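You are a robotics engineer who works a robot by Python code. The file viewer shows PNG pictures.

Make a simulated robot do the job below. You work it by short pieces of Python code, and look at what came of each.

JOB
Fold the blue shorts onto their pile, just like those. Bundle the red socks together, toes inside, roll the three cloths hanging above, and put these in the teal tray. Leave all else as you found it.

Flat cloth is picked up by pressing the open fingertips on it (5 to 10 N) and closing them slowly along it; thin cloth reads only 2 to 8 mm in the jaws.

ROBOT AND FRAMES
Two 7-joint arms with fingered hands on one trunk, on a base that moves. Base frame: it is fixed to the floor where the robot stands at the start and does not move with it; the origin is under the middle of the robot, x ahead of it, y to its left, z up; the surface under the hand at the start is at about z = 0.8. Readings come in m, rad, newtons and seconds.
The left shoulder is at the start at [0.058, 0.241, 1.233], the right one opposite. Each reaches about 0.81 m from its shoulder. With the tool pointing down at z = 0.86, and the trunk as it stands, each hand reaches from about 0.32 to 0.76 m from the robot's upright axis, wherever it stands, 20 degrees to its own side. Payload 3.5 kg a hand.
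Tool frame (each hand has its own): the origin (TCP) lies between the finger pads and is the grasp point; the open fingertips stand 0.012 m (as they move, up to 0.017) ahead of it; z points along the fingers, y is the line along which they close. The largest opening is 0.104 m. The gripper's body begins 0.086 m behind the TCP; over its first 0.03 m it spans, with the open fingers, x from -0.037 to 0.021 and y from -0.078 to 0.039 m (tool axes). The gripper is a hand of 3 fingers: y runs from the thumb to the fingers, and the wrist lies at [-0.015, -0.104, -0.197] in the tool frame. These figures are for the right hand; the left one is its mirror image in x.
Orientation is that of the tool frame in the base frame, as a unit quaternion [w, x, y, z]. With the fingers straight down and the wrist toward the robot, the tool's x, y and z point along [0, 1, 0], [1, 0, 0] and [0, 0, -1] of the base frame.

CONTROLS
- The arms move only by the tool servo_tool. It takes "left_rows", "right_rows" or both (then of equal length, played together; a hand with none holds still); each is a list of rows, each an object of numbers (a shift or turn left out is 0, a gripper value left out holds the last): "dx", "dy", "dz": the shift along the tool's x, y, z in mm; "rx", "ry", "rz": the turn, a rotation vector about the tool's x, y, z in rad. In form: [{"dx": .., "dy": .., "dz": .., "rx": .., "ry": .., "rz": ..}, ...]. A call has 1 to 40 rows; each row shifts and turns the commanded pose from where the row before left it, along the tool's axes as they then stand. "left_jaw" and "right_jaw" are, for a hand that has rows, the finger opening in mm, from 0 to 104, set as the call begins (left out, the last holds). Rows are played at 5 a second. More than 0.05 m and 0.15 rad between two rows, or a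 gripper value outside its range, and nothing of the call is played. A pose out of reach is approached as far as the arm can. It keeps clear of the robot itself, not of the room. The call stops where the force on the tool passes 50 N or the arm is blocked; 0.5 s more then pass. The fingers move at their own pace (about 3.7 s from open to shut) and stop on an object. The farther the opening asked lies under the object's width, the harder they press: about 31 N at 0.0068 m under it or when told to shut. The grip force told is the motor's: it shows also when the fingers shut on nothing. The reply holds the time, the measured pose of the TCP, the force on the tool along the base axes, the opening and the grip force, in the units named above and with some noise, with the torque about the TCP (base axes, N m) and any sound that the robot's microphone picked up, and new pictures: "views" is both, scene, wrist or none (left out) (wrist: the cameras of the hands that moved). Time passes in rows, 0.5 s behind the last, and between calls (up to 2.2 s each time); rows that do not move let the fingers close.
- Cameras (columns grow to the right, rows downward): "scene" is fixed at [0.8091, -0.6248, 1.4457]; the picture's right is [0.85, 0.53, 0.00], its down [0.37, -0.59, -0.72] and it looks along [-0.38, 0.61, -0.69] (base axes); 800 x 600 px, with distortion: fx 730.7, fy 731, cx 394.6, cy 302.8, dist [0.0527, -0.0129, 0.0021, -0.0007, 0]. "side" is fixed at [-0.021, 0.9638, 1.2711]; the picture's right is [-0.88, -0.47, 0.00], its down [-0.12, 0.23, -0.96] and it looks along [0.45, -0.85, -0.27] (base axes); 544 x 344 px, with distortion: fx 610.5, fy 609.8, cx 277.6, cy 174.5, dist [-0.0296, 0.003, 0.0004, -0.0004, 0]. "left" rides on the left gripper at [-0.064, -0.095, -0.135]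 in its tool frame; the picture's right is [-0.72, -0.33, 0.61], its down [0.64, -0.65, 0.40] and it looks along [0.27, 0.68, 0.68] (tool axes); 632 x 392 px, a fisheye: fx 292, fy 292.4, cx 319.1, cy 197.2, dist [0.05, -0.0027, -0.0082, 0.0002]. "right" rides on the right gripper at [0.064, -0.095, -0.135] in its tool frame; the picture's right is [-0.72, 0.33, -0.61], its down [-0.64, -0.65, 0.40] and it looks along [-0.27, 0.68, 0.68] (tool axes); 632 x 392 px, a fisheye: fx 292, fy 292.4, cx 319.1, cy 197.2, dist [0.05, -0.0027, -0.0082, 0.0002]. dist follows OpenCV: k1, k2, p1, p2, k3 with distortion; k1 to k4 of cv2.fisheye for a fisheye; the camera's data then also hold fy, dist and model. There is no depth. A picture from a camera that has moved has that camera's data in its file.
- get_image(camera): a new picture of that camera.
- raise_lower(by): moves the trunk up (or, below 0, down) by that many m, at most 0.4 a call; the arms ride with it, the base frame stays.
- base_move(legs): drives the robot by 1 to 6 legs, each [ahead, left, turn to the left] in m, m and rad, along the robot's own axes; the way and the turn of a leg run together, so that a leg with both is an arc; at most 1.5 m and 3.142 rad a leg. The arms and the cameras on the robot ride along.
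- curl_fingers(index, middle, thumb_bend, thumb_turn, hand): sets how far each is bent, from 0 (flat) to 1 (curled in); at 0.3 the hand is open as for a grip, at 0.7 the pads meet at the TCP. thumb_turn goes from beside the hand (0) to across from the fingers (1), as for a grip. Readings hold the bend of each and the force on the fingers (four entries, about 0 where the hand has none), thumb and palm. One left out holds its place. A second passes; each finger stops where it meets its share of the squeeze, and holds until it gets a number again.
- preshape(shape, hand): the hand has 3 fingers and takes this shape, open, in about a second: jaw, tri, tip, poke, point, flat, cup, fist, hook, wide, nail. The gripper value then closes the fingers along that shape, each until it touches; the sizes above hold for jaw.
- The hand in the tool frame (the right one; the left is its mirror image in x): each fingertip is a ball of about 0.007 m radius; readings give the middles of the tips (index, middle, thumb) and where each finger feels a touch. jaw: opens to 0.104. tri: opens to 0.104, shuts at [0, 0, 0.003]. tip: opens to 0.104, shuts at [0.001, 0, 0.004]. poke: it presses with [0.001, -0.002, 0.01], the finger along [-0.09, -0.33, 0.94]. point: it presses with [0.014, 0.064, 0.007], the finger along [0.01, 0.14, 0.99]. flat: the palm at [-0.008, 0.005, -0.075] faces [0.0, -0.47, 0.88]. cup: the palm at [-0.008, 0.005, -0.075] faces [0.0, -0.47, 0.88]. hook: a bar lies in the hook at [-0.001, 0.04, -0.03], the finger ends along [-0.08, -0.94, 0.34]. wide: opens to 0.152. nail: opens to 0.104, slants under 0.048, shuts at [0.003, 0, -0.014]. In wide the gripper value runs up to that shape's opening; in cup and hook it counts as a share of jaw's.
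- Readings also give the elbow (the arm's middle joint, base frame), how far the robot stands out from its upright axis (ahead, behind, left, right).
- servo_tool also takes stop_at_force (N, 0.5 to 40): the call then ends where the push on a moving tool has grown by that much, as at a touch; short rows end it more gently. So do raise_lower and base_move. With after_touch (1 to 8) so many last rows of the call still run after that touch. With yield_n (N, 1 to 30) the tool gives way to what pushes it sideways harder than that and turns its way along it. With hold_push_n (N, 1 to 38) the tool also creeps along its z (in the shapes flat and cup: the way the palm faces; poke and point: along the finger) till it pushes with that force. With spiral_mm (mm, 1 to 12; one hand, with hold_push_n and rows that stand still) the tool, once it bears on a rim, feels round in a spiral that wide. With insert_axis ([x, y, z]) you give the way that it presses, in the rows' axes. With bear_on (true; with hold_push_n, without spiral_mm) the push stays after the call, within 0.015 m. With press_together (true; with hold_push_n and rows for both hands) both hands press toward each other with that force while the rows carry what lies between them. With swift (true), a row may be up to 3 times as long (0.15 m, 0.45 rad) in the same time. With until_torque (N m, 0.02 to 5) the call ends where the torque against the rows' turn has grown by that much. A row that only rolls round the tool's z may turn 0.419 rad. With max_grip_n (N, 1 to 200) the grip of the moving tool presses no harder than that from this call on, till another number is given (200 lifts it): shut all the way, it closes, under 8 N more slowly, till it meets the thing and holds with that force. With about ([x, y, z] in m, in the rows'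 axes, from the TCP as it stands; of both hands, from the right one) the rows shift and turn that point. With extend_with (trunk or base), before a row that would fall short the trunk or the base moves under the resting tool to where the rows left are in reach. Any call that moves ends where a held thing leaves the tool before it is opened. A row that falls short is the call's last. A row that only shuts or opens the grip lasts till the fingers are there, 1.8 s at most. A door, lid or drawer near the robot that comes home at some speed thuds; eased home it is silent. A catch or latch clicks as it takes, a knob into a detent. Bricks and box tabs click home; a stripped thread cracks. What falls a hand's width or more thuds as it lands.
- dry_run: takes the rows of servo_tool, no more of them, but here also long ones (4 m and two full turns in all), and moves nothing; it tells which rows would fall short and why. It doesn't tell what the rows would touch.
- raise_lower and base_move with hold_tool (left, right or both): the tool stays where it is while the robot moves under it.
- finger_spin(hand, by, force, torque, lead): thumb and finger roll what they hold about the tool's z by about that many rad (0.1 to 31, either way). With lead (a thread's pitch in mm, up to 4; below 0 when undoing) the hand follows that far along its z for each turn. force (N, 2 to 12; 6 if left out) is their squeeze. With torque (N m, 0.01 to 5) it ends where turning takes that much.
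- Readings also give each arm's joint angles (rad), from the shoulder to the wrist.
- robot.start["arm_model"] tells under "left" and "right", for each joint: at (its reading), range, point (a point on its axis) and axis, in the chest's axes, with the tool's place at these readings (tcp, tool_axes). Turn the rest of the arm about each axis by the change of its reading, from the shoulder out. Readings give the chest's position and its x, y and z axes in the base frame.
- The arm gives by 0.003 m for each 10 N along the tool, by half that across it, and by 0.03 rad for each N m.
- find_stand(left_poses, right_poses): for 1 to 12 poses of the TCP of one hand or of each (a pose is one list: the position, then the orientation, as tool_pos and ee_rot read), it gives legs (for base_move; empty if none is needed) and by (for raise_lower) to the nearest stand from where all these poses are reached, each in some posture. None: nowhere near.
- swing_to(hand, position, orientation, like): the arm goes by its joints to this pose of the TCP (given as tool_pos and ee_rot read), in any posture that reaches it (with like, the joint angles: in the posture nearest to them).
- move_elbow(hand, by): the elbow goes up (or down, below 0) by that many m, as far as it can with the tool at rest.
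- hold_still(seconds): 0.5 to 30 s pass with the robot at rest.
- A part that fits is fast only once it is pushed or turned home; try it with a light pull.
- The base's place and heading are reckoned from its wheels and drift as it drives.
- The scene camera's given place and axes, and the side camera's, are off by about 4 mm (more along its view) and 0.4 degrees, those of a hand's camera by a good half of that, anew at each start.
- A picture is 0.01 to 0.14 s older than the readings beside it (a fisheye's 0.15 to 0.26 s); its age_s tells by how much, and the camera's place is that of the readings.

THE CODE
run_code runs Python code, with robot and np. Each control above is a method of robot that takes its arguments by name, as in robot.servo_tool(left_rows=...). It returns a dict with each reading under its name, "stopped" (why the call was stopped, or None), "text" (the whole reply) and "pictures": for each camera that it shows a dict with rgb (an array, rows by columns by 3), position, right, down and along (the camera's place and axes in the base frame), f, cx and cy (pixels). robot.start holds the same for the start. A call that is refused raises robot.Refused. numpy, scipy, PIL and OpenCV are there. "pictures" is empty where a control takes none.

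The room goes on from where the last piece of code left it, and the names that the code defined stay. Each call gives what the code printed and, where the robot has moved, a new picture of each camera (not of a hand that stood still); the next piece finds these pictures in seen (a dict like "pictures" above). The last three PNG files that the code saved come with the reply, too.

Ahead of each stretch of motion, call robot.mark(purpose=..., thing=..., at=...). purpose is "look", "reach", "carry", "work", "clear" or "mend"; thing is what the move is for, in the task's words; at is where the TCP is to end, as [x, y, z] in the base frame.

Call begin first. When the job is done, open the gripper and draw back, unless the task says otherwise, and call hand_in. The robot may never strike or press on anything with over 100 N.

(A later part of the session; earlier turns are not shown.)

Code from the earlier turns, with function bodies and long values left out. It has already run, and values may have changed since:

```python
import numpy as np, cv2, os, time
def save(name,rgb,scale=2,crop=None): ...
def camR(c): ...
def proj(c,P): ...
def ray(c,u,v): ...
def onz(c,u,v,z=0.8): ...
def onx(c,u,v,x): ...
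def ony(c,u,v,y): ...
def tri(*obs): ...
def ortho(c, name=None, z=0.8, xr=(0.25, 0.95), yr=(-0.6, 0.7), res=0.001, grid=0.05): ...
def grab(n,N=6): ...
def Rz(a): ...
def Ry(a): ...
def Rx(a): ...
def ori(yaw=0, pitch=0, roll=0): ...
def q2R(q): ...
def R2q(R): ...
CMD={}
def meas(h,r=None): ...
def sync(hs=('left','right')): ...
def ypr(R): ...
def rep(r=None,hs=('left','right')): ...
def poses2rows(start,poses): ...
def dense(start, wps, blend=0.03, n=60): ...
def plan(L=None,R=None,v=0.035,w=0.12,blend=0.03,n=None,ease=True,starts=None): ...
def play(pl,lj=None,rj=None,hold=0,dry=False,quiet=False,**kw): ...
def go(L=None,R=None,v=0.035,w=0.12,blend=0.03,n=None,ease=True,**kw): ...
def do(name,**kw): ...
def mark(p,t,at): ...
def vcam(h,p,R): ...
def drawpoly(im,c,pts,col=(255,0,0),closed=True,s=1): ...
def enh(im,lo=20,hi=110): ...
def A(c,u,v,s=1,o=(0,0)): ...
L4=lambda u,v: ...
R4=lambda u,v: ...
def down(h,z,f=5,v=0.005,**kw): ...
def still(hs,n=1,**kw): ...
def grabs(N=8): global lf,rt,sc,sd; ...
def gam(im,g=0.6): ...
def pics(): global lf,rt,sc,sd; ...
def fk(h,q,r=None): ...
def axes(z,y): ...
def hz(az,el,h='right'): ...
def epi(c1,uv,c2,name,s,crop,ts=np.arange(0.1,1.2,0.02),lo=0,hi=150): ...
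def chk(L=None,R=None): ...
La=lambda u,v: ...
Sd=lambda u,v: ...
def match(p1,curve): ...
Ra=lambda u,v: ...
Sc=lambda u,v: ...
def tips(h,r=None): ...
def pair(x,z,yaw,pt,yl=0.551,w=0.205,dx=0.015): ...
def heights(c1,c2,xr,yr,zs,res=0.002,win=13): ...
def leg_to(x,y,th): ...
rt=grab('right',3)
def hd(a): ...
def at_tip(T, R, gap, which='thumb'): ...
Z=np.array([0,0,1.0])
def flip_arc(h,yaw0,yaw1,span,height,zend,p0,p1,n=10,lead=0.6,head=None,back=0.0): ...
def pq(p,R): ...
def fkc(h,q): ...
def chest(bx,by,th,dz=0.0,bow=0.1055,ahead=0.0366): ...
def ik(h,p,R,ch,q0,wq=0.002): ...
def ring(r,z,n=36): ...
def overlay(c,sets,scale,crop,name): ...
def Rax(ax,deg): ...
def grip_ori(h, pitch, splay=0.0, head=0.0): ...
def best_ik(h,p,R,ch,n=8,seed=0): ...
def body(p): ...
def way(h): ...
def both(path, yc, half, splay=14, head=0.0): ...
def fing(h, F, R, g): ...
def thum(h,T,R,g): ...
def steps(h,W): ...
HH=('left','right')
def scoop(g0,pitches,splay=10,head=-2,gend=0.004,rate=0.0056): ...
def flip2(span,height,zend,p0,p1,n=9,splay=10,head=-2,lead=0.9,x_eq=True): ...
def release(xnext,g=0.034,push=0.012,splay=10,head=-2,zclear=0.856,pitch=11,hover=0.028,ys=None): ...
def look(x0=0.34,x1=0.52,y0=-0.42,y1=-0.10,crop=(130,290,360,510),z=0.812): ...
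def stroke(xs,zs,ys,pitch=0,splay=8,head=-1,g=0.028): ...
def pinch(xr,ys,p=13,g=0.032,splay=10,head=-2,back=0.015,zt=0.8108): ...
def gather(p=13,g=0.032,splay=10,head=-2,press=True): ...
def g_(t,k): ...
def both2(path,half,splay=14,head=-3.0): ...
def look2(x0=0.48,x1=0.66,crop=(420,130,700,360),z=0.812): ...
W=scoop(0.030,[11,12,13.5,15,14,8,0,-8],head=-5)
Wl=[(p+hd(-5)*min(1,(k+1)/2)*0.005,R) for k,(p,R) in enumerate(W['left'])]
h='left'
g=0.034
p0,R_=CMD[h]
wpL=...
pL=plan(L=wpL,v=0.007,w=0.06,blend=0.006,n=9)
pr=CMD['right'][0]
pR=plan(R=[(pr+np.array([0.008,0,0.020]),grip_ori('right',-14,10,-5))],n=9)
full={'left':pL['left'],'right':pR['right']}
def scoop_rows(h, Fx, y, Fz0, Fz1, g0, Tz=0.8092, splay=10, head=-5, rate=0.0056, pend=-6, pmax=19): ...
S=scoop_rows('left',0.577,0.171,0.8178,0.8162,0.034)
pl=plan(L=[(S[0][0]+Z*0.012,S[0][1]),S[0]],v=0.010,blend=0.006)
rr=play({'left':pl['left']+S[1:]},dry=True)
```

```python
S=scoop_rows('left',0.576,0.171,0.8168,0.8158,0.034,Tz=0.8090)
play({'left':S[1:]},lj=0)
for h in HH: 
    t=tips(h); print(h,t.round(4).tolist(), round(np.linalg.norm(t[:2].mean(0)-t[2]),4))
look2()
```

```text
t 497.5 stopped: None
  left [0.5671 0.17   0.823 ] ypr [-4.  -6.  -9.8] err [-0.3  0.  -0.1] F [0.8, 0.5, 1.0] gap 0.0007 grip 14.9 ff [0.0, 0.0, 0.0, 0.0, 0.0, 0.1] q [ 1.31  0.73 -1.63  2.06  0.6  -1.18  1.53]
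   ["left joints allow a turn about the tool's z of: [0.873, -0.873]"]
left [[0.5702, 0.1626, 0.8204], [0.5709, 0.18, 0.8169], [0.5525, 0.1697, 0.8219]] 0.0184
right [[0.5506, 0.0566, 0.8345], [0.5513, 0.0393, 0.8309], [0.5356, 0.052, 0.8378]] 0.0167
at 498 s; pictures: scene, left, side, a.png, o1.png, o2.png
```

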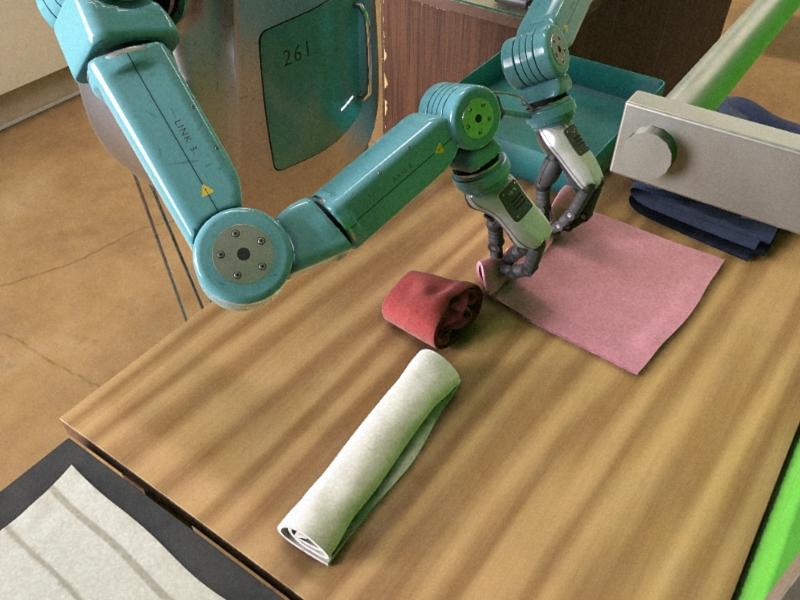

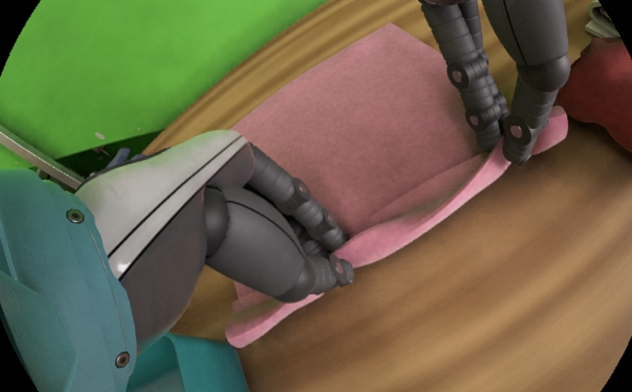

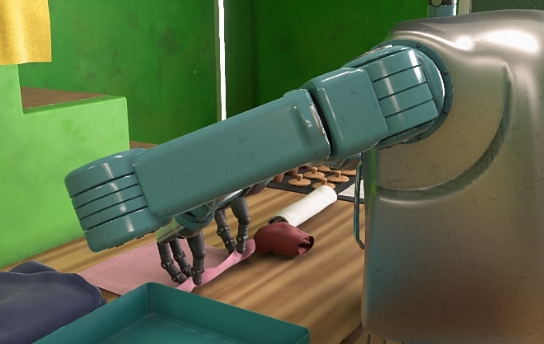

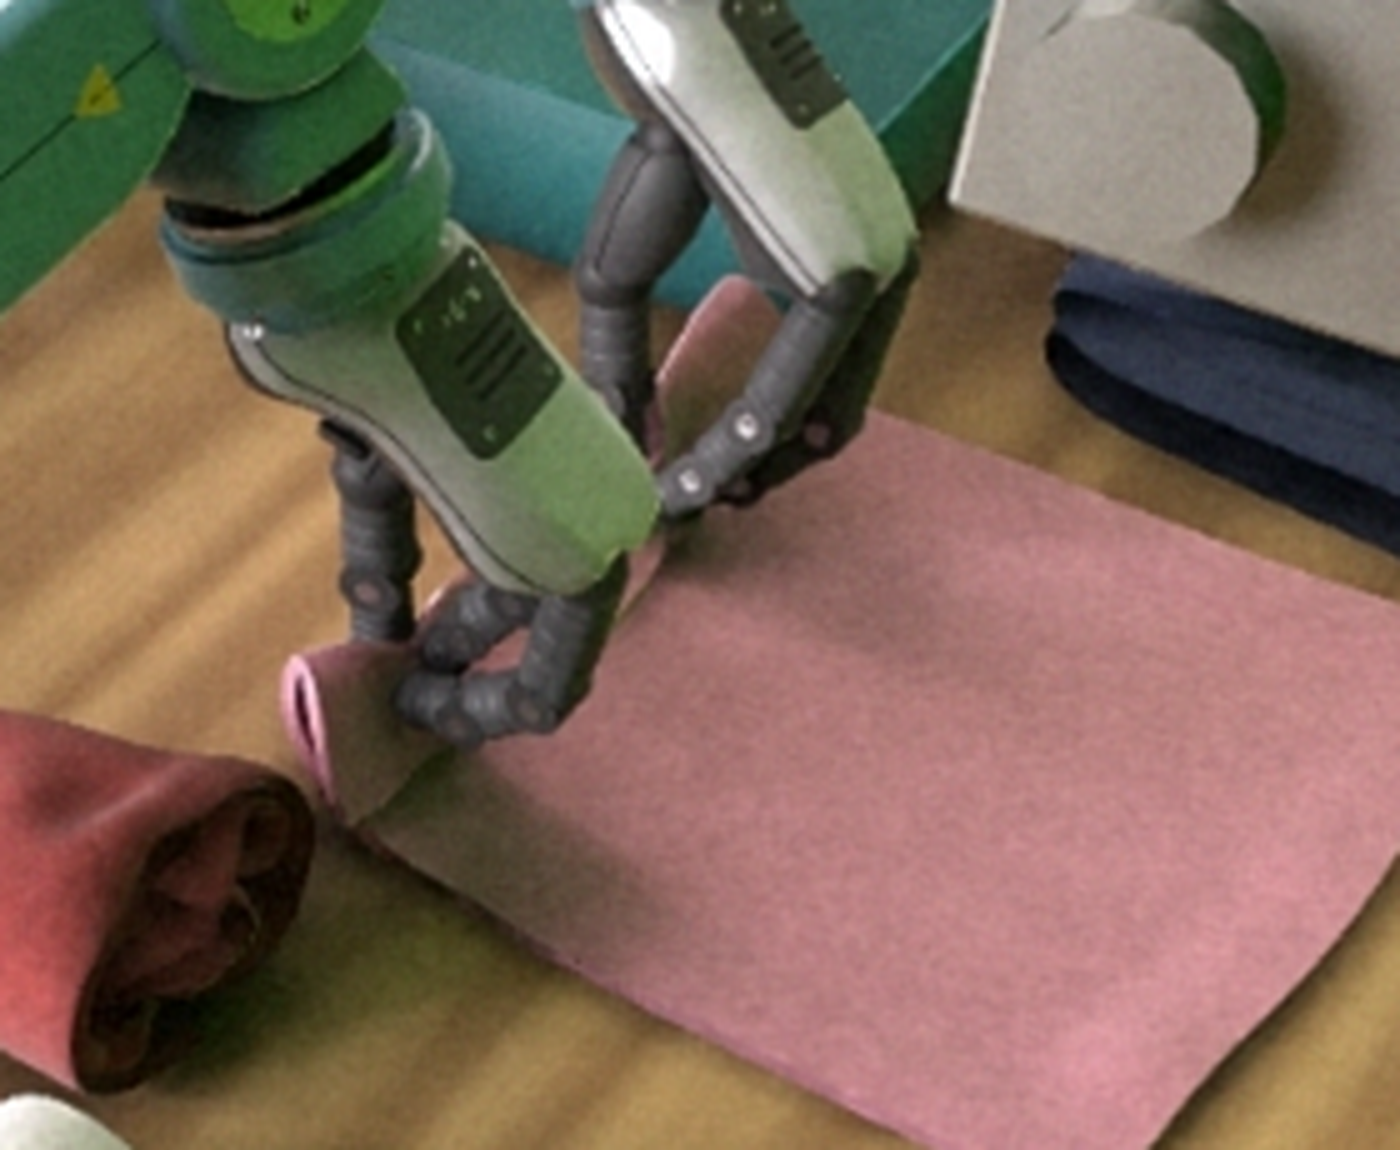

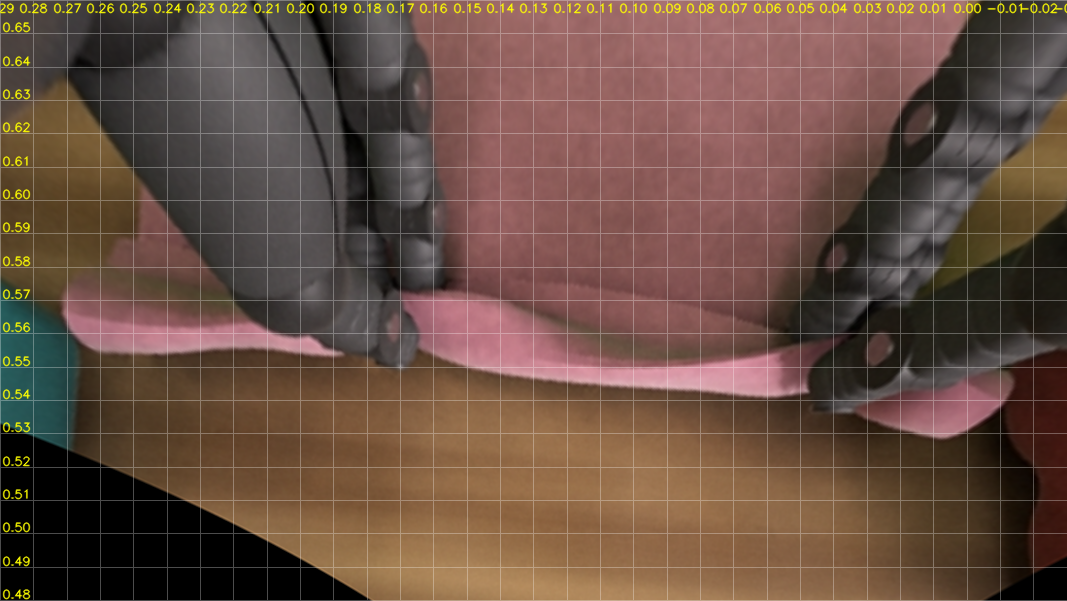

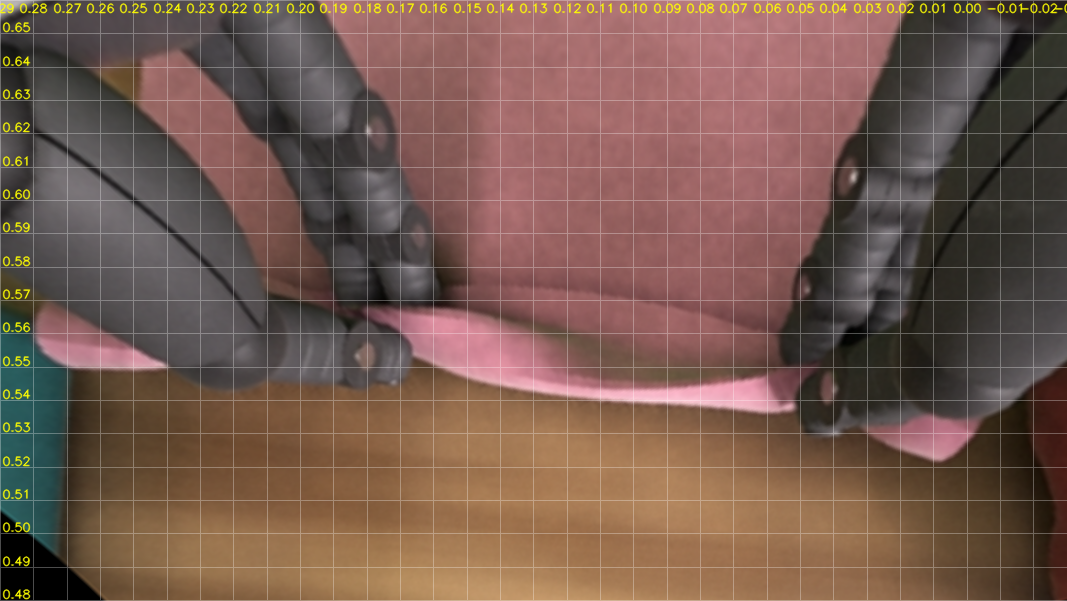

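```python
sync()
L=[(np.array([0.575,0.1695,0.836]),grip_ori('left',-16,10,-5)),(np.array([0.594,0.168,0.838]),grip_ori('left',-30,10,-5)),(np.array([0.611,0.1665,0.8255]),grip_ori('left',-40,10,-5))]
Rr=[(np.array([0.559,0.0495,0.842]),grip_ori('right',-20,10,-5)),(np.array([0.579,0.048,0.840]),grip_ori('right',-31,10,-5)),(np.array([0.595,0.0465,0.826]),grip_ori('right',-40,10,-5))]
pl=plan(L=L,R=Rr,v=0.010,w=0.09,blend=0.008)
rr=play(pl,dry=True)
if 'every row' in rr['text']:
    mark('work','pink cloth',[0.603,0.107,0.826])
    play(pl)
    look2(0.52,0.70,crop=(440,130,720,360))
```

```text
dry 8 every row is in reach
left fingertips at the last pose, as now bent (base frame): [[0.612, 0.159, 0.822], [0.611, 0.176, 0.818], [0.598, 0.167, 0.832]]
right fingertips at the last pose, as now bent (base frame): [[0.595, 0.053, 0.823], [0.594, 0.036, 0.818], [0.583, 0.048, 0.831]]
t 499.6 stopped: None
  left [0.6111 0.1657 0.8253] ypr [  1.4 -40.6  -7.5] err [ 0.1 -0.8 -0.2] F [0.1, 0.8, 0.0] gap 0.0 grip 14.5 ff [0.0, 0.0, 0.0, 0.1, 0.0, 0.0] q [ 1.41  0.42 -1.52  1.27  1.45 -1.35  0.9 ]
  right [0.5951 0.0466 0.8263] ypr [-11.6 -39.9   7.7] err [0.1 0.1 0.3] F [0.4, -1.1, 0.2] gap 0.0 grip 14.5 ff [0.0, 0.0, 0.1, 0.0, 0.0, 0.0] q [ 1.09  0.15 -0.98  1.26  0.94 -1.66  1.02]
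   ["left joints allow a turn about the tool's z of: [1.222, -1.222]", "right joints allow a turn about the tool's z of: [0.873, -1.396]"]
at 500 s; pictures: scene, right, left, side, a.png, o1.png, o2.png
```

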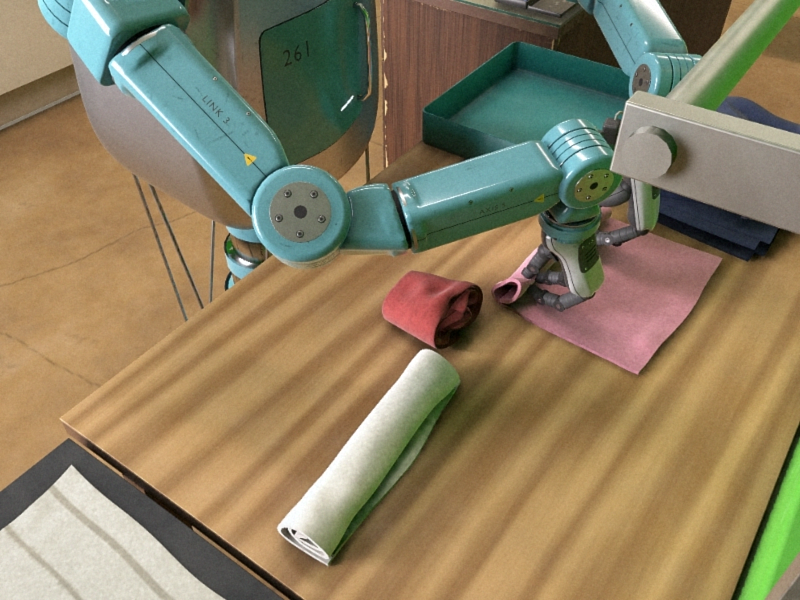

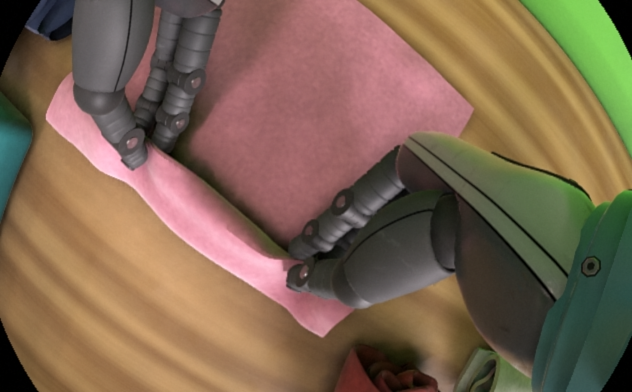

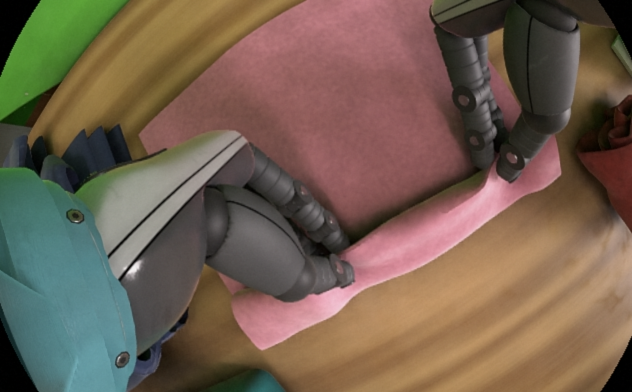

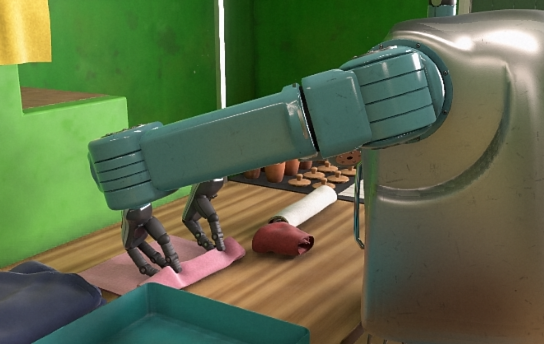

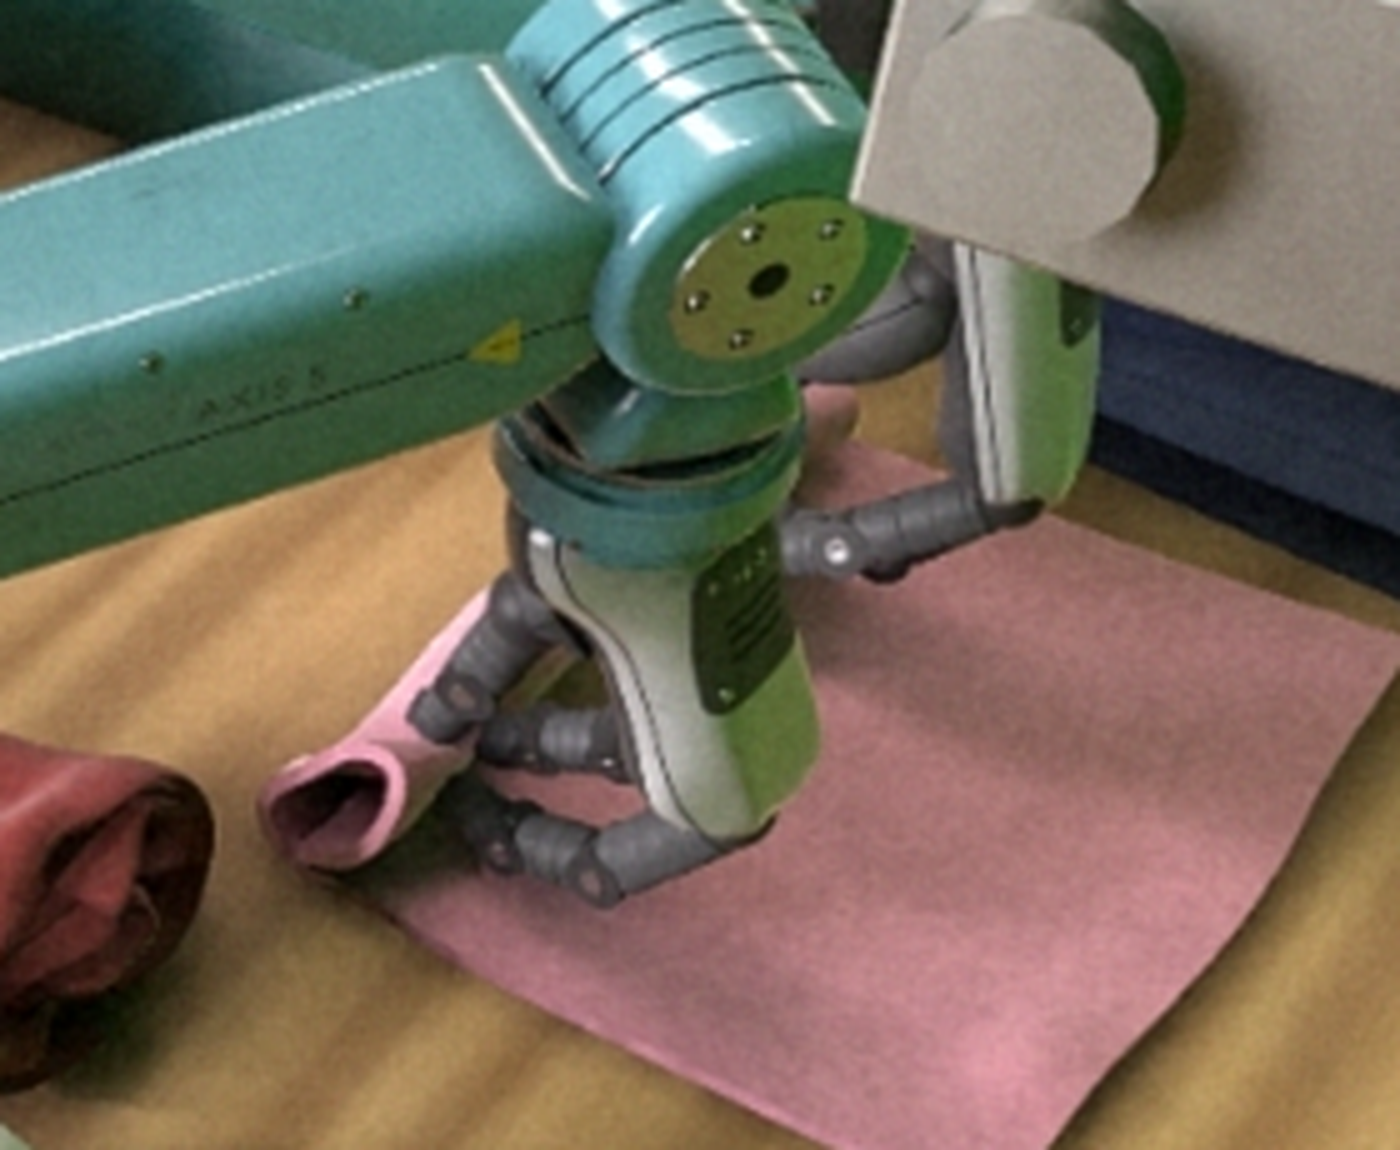

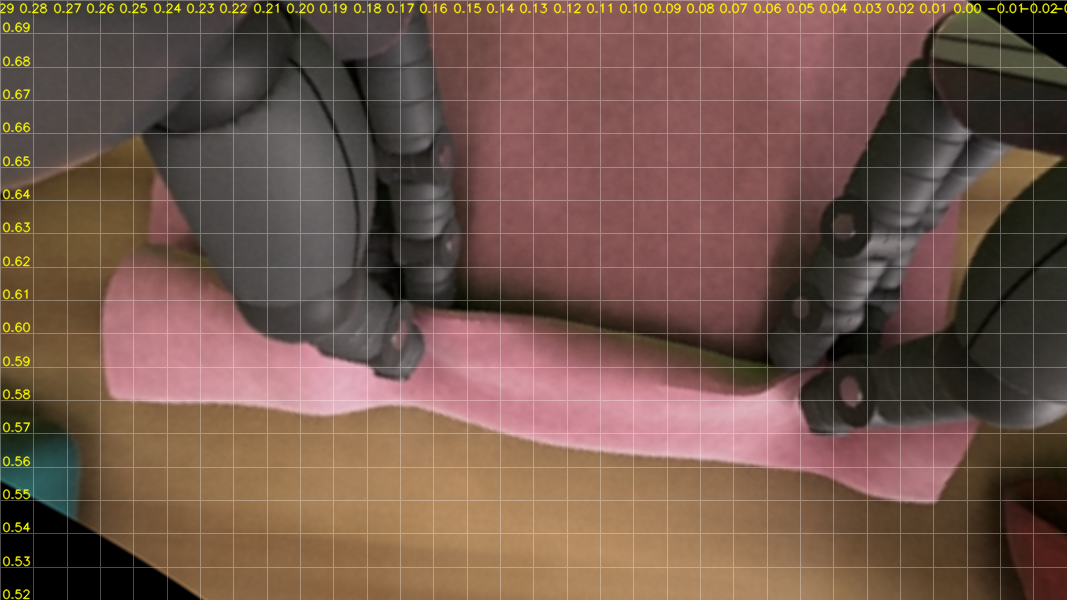

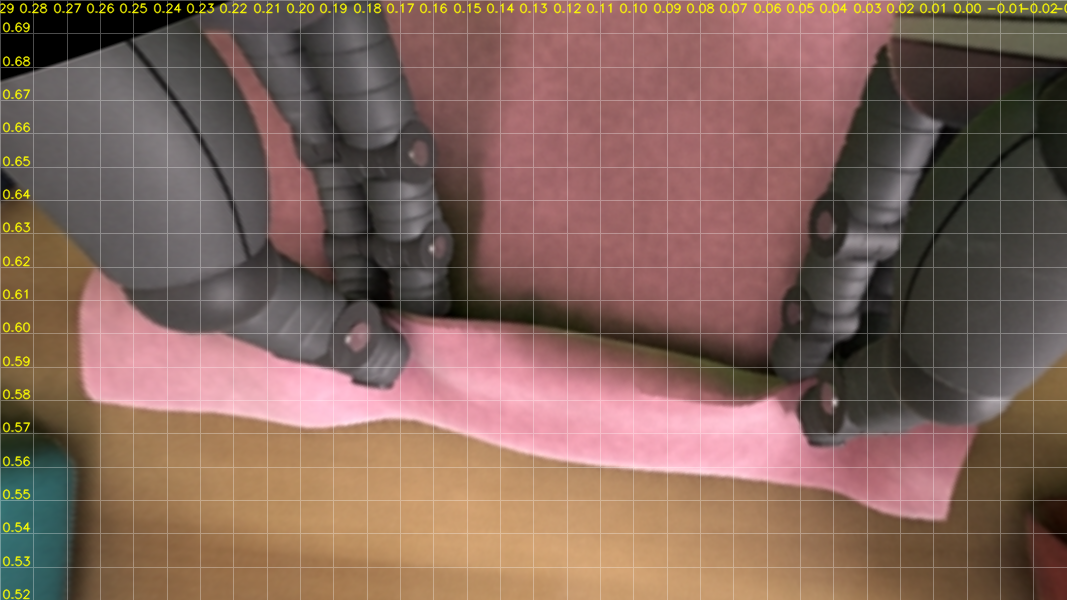

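```python
def rel2(xn,ys,pl_=0.012,pr_=0.014,g=0.032,head=-5,zclear=0.857,hover=0.031,pitch=12):
    sync()
    Wl=release(xn,g=g,push=pl_,zclear=zclear,hover=hover,ys=ys,head=head,pitch=np.sqrt(11*pitch))
    Wr=release(xn,g=g,push=pr_,zclear=zclear,hover=hover,ys=ys,head=head,pitch=np.sqrt(11*pitch))
    W={'left':Wl['left'],'right':Wr['right']}
    rr=play(W,dry=True)
    assert 'every row' in rr['text']
    play(W,lj=g*1000,rj=g*1000)
rel2({'left':0.563,'right':0.544},{'left':0.190,'right':0.048})
look2(0.52,0.70,crop=(440,130,720,360))
```

```text
dry 13 every row is in reach
left fingertips at the last pose, as now bent (base frame): [[0.587, 0.181, 0.847], [0.588, 0.201, 0.843], [0.572, 0.189, 0.841]]
right fingertips at the last pose, as now bent (base frame): [[0.569, 0.055, 0.846], [0.572, 0.035, 0.844], [0.554, 0.048, 0.842]]
t 502.9 stopped: None
  left [0.5854 0.1892 0.849 ] ypr [ -7.2  12.2 -10. ] err [-0.4  0.7  0.6] F [0.6, 0.4, 0.0] gap 0.034 grip 0.1 ff [0.0, 0.0, 0.0, 0.0, 0.0, 0.0] q [ 1.23  0.84 -1.65  2.2   0.17 -1.18  1.66]
  right [0.5668 0.0459 0.8487] ypr [-2.9 12.   9.9] err [0.1 0.4 0.3] F [-0.4, -0.4, 0.4] gap 0.0329 grip 0.1 ff [0.0, 0.0, 0.0, 0.1, 0.0, 0.0] q [ 0.88  0.41 -1.31  2.09 -0.   -1.56  1.47]
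   ["left joints allow a turn about the tool's z of: [6.109, -1.571]", "right joints allow a turn about the tool's z of: [0.698, -1.396]"]
at 503 s; pictures: scene, right, left, side, a.png, o1.png, o2.png
```

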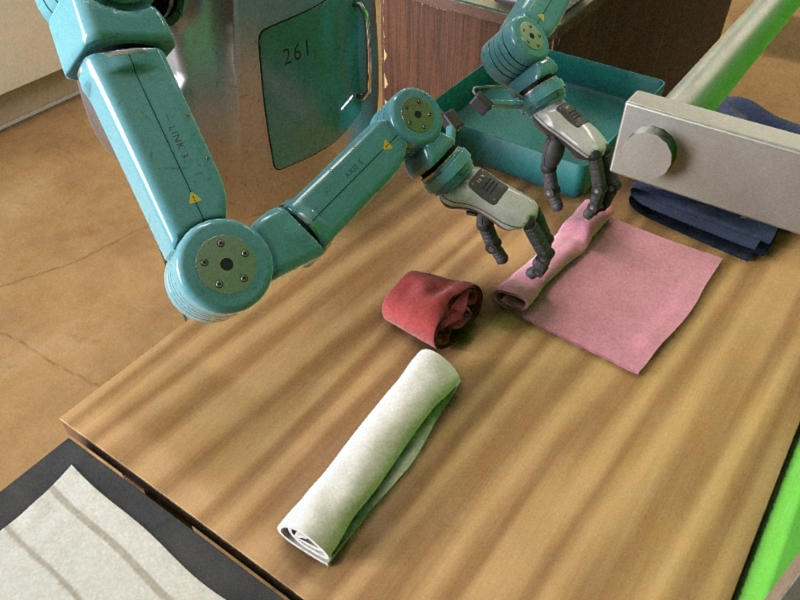

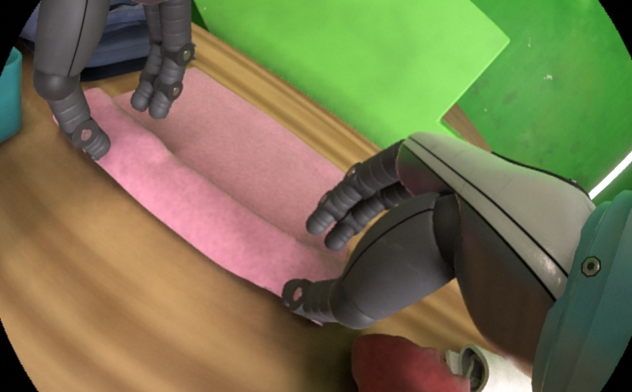

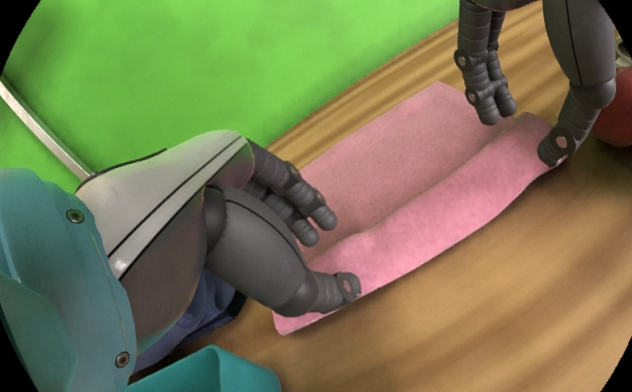

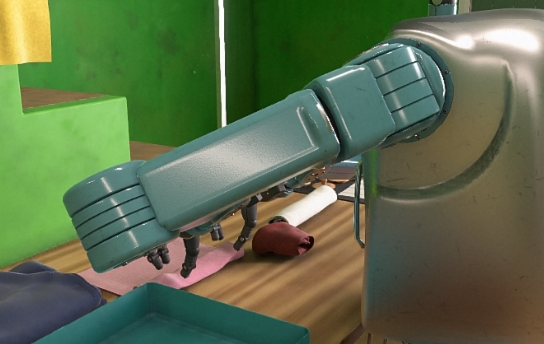

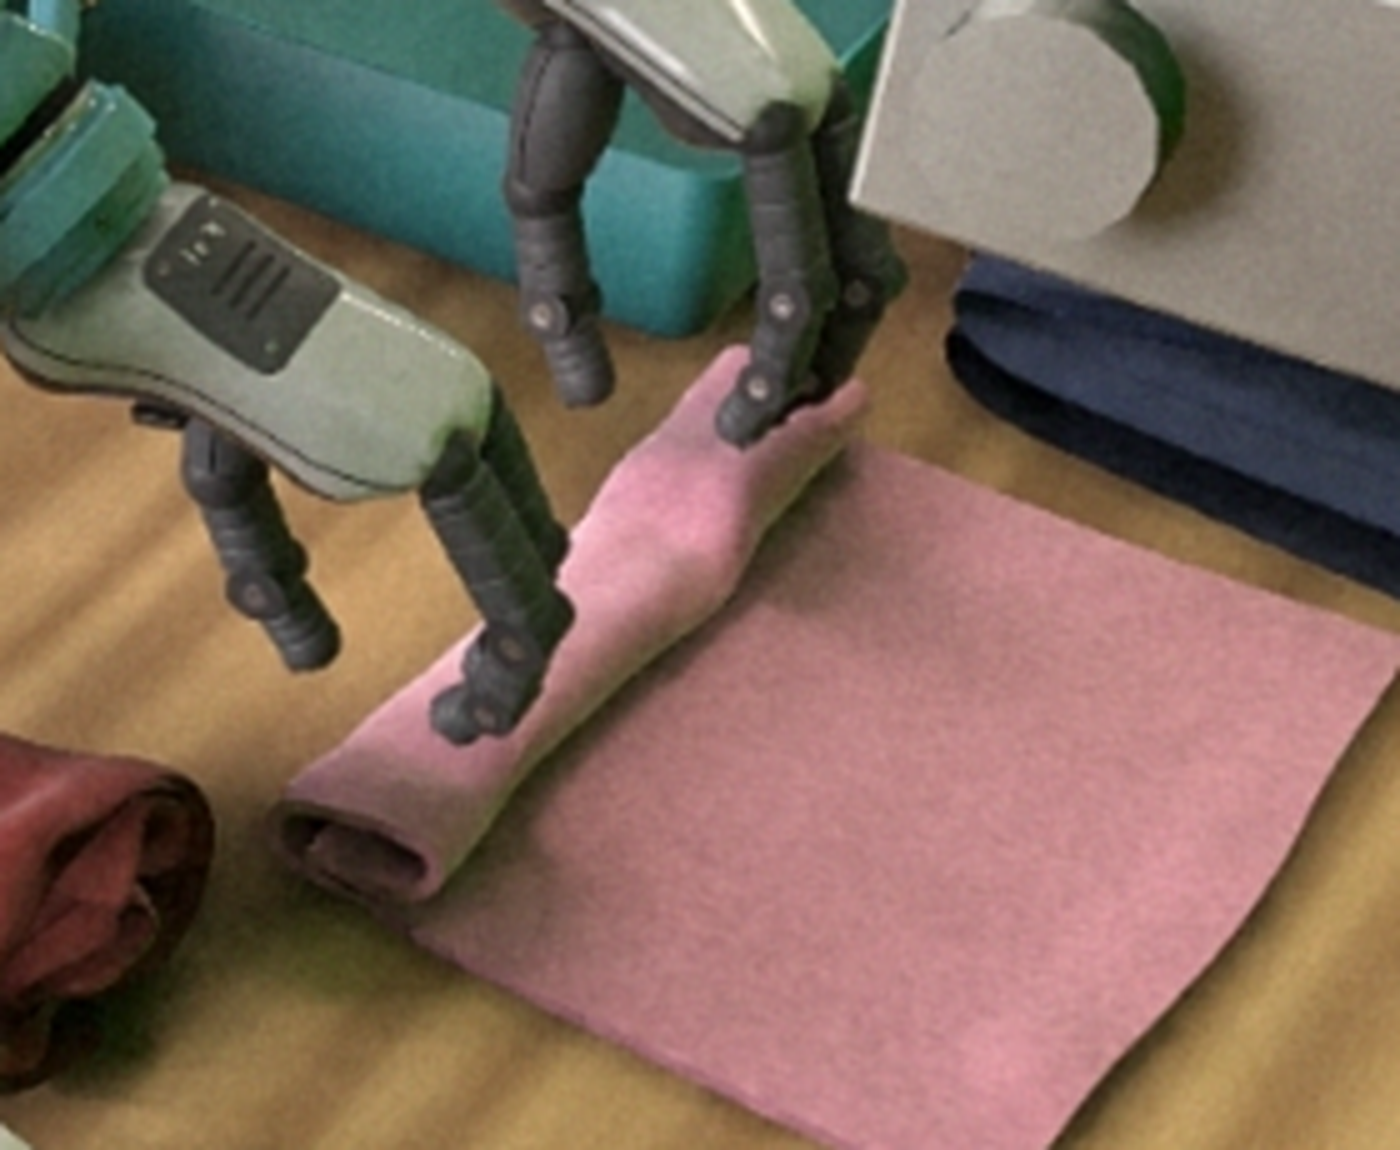

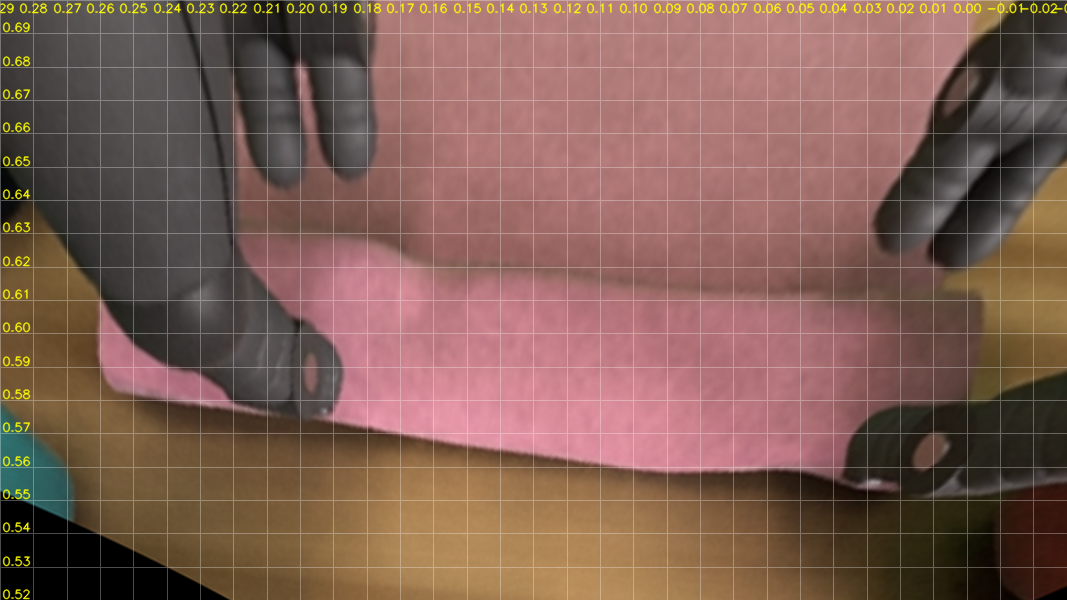

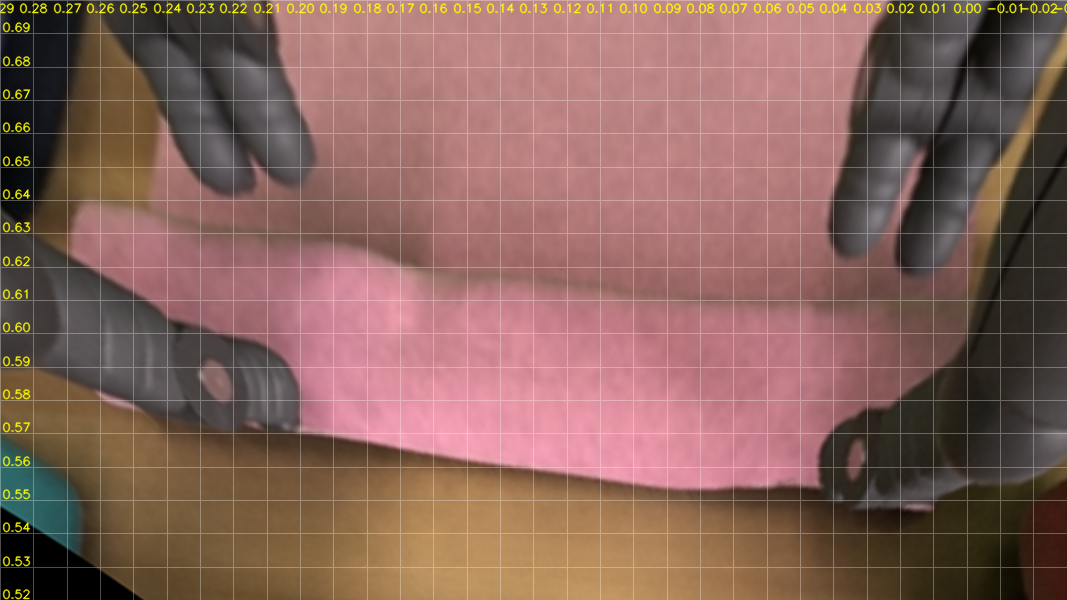

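```python
def grab(xr,ys,Fz,g=0.032,depth=0.031,head=-5,Tz=0.8090,thing='pink cloth',span=0.06):
    sync(); S={};wp={}
    for h in HH:
        S[h]=scoop_rows(h,xr[h]+depth,ys[h]+np.tan(np.radians(head))*0.045,Fz+0.0007,Fz-0.0003,g,Tz=Tz,head=head,pmax=22)
        p,R=S[h][0]
        wp[h]=[(p+Z*max(0.01,min(0.024,CMD[h][0][2]-p[2]-0.006)),R),(p,R)]
    pl=plan(L=wp['left'],R=wp['right'],v=0.011,blend=0.008)
    rr=play({h:pl[h]+S[h][1:] for h in HH},dry=True)
    assert 'every row' in rr['text']
    mid=(S['left'][0][0]+S['right'][0][0])/2
    mark('reach',thing,mid)
    play(pl,lj=g*1000,rj=g*1000)
    for h in HH: print(h,tips(h).round(4).tolist())
    mark('work',thing,mid+hd(head)*(span+0.016)+Z*0.008)
    play({h:S[h][1:] for h in HH},lj=0,rj=0)
    ok=True
    for h in HH: 
        t=tips(h); d=np.linalg.norm(t[:2].mean(0)-t[2]); print(h,t.round(4).tolist(), round(d,4)); ok&=d>0.011
    return ok
ok=grab({'left':0.571,'right':0.556},{'left':0.190,'right':0.050},0.8190)
print(ok)
look2(0.52,0.70,crop=(440,130,720,360))
```

```text
dry 15 every row is in reach
left fingertips at the last pose, as now bent (base frame): [[0.617, 0.176, 0.82], [0.617, 0.193, 0.817], [0.569, 0.186, 0.825]]
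right fingertips at the last pose, as now bent (base frame): [[0.603, 0.053, 0.82], [0.601, 0.036, 0.817], [0.555, 0.051, 0.825]]
t 504.4 stopped: None
  left [0.5786 0.1858 0.8183] ypr [-7.7 14.8 -9.6] err [ 0.  -0.5  0.1] F [0.0, -0.2, 2.0] gap 0.034 grip 0.1 ff [0.0, 0.1, 0.0, 0.1, 0.4, 0.0] q [ 1.15  0.81 -1.7   2.16 -0.   -1.17  1.73]
  right [0.5642 0.0495 0.8187] ypr [-2.4 14.6  9.8] err [ 0.3 -0.4  0.5] F [-0.5, -0.2, 2.1] gap 0.0329 grip 0.1 ff [0.1, 0.1, 0.0, 0.0, 0.0, 0.1] q [ 0.82  0.41 -1.36  2.03 -0.13 -1.49  1.52]
   ["left joints allow a turn about the tool's z of: [5.934, -1.745]", "right joints allow a turn about the tool's z of: [1.047, -1.745]"]
left [[0.6019, 0.1773, 0.8206], [0.6031, 0.1937, 0.8185], [0.5549, 0.1872, 0.8094]]
right [[0.5888, 0.0541, 0.822], [0.5882, 0.0371, 0.8197], [0.5419, 0.0518, 0.8099]]
t 506.9 stopped: None
  left [0.5942 0.1851 0.8252] ypr [-3.9 -6.2 -9.8] err [ 0.8  0.1 -0.8] F [0.6, 0.5, 0.3] gap 0.0019 grip 15.1 ff [0.0, 0.1, 0.0, 0.0, 0.0, 0.0] q [ 1.35  0.74 -1.64  1.98  0.67 -1.1   1.47]
  right [0.5787 0.0483 0.8256] ypr [-6.2 -6.4  9.7] err [ 0.  -0.3 -0.4] F [0.5, 0.2, 1.0] gap 0.0 grip 15.3 ff [0.0, 0.0, 0.1, 0.1, 0.0, 0.0] q [ 0.94  0.35 -1.19  1.87  0.4  -1.53  1.36]
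   ["left joints allow a turn about the tool's z of: [0.698, -2.094]", "right joints allow a turn about the tool's z of: [1.92, -3.142]"]
left [[0.5966, 0.1772, 0.8217], [0.599, 0.1949, 0.82], [0.5808, 0.1864, 0.824]] 0.0173
right [[0.581, 0.056, 0.8233], [0.5837, 0.038, 0.819], [0.5648, 0.0509, 0.8234]] 0.0181
True
Traceback (most recent call last):
  File "code217", line 22, in <module>
    look2(0.52,0.70,crop=(440,130,720,360))
    ~~~~~^^^^^^^^^^^^^^^^^^^^^^^^^^^^^^^^^^
  File "code207", line 5, in look2
    def look2(x0=0.48,x1=0.66,crop=(420,130,700,360),z=0.812): look(x0,x1,-0.03,0.29,crop,z)
                                                               ~~~~^^^^^^^^^^^^^^^^^^^^^^^^^
  File "code171", line 17, in look
    pics()
    ~~~~^^
  File "code15", line 4, in pics
    lf=grab('left',1);rt=grab('right',1);sc=grab('scene',1);sd=grab('side',1)
TypeError: grab() missing 1 required positional argument: 'Fz'
at 507 s; pictures: scene, right, left, side
```

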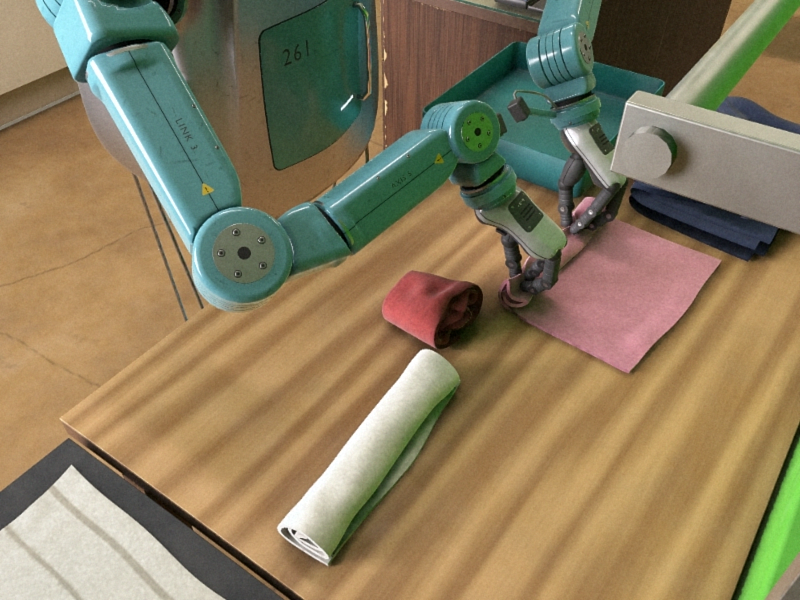

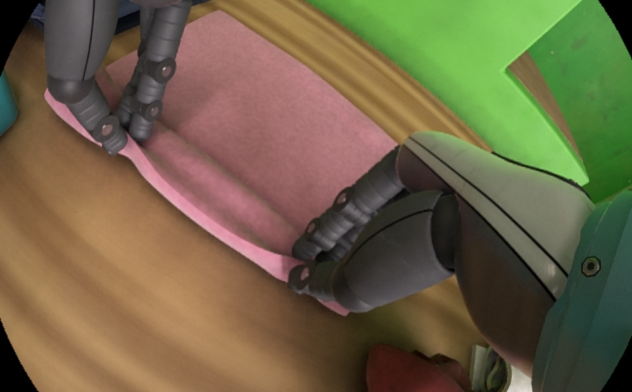

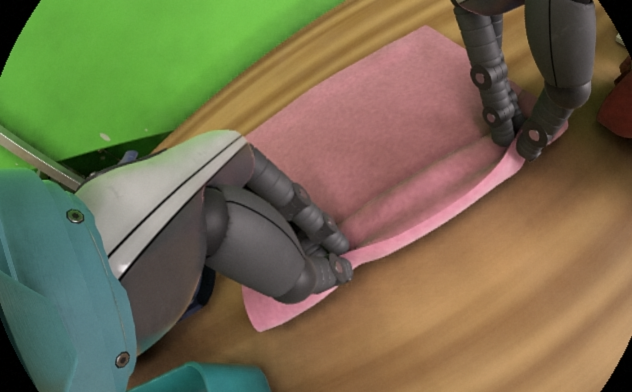

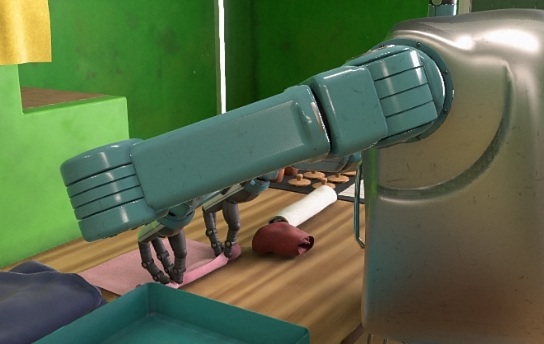

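```python
takefold=grab
def grab(n,N=6):
    ps=[robot.get_image(camera=n) for _ in range(N)]
    ps=[p['pictures'][n] if 'pictures' in p else p for p in ps]
    c=dict(ps[-1]); c['rgb']=np.clip(np.mean([p['rgb'].astype(float) for p in ps],0)+0.5,0,255).astype(np.uint8); return c
look2(0.54,0.80,crop=(460,160,740,390))
```

```text
at 507 s; pictures: a.png, o1.png, o2.png
```

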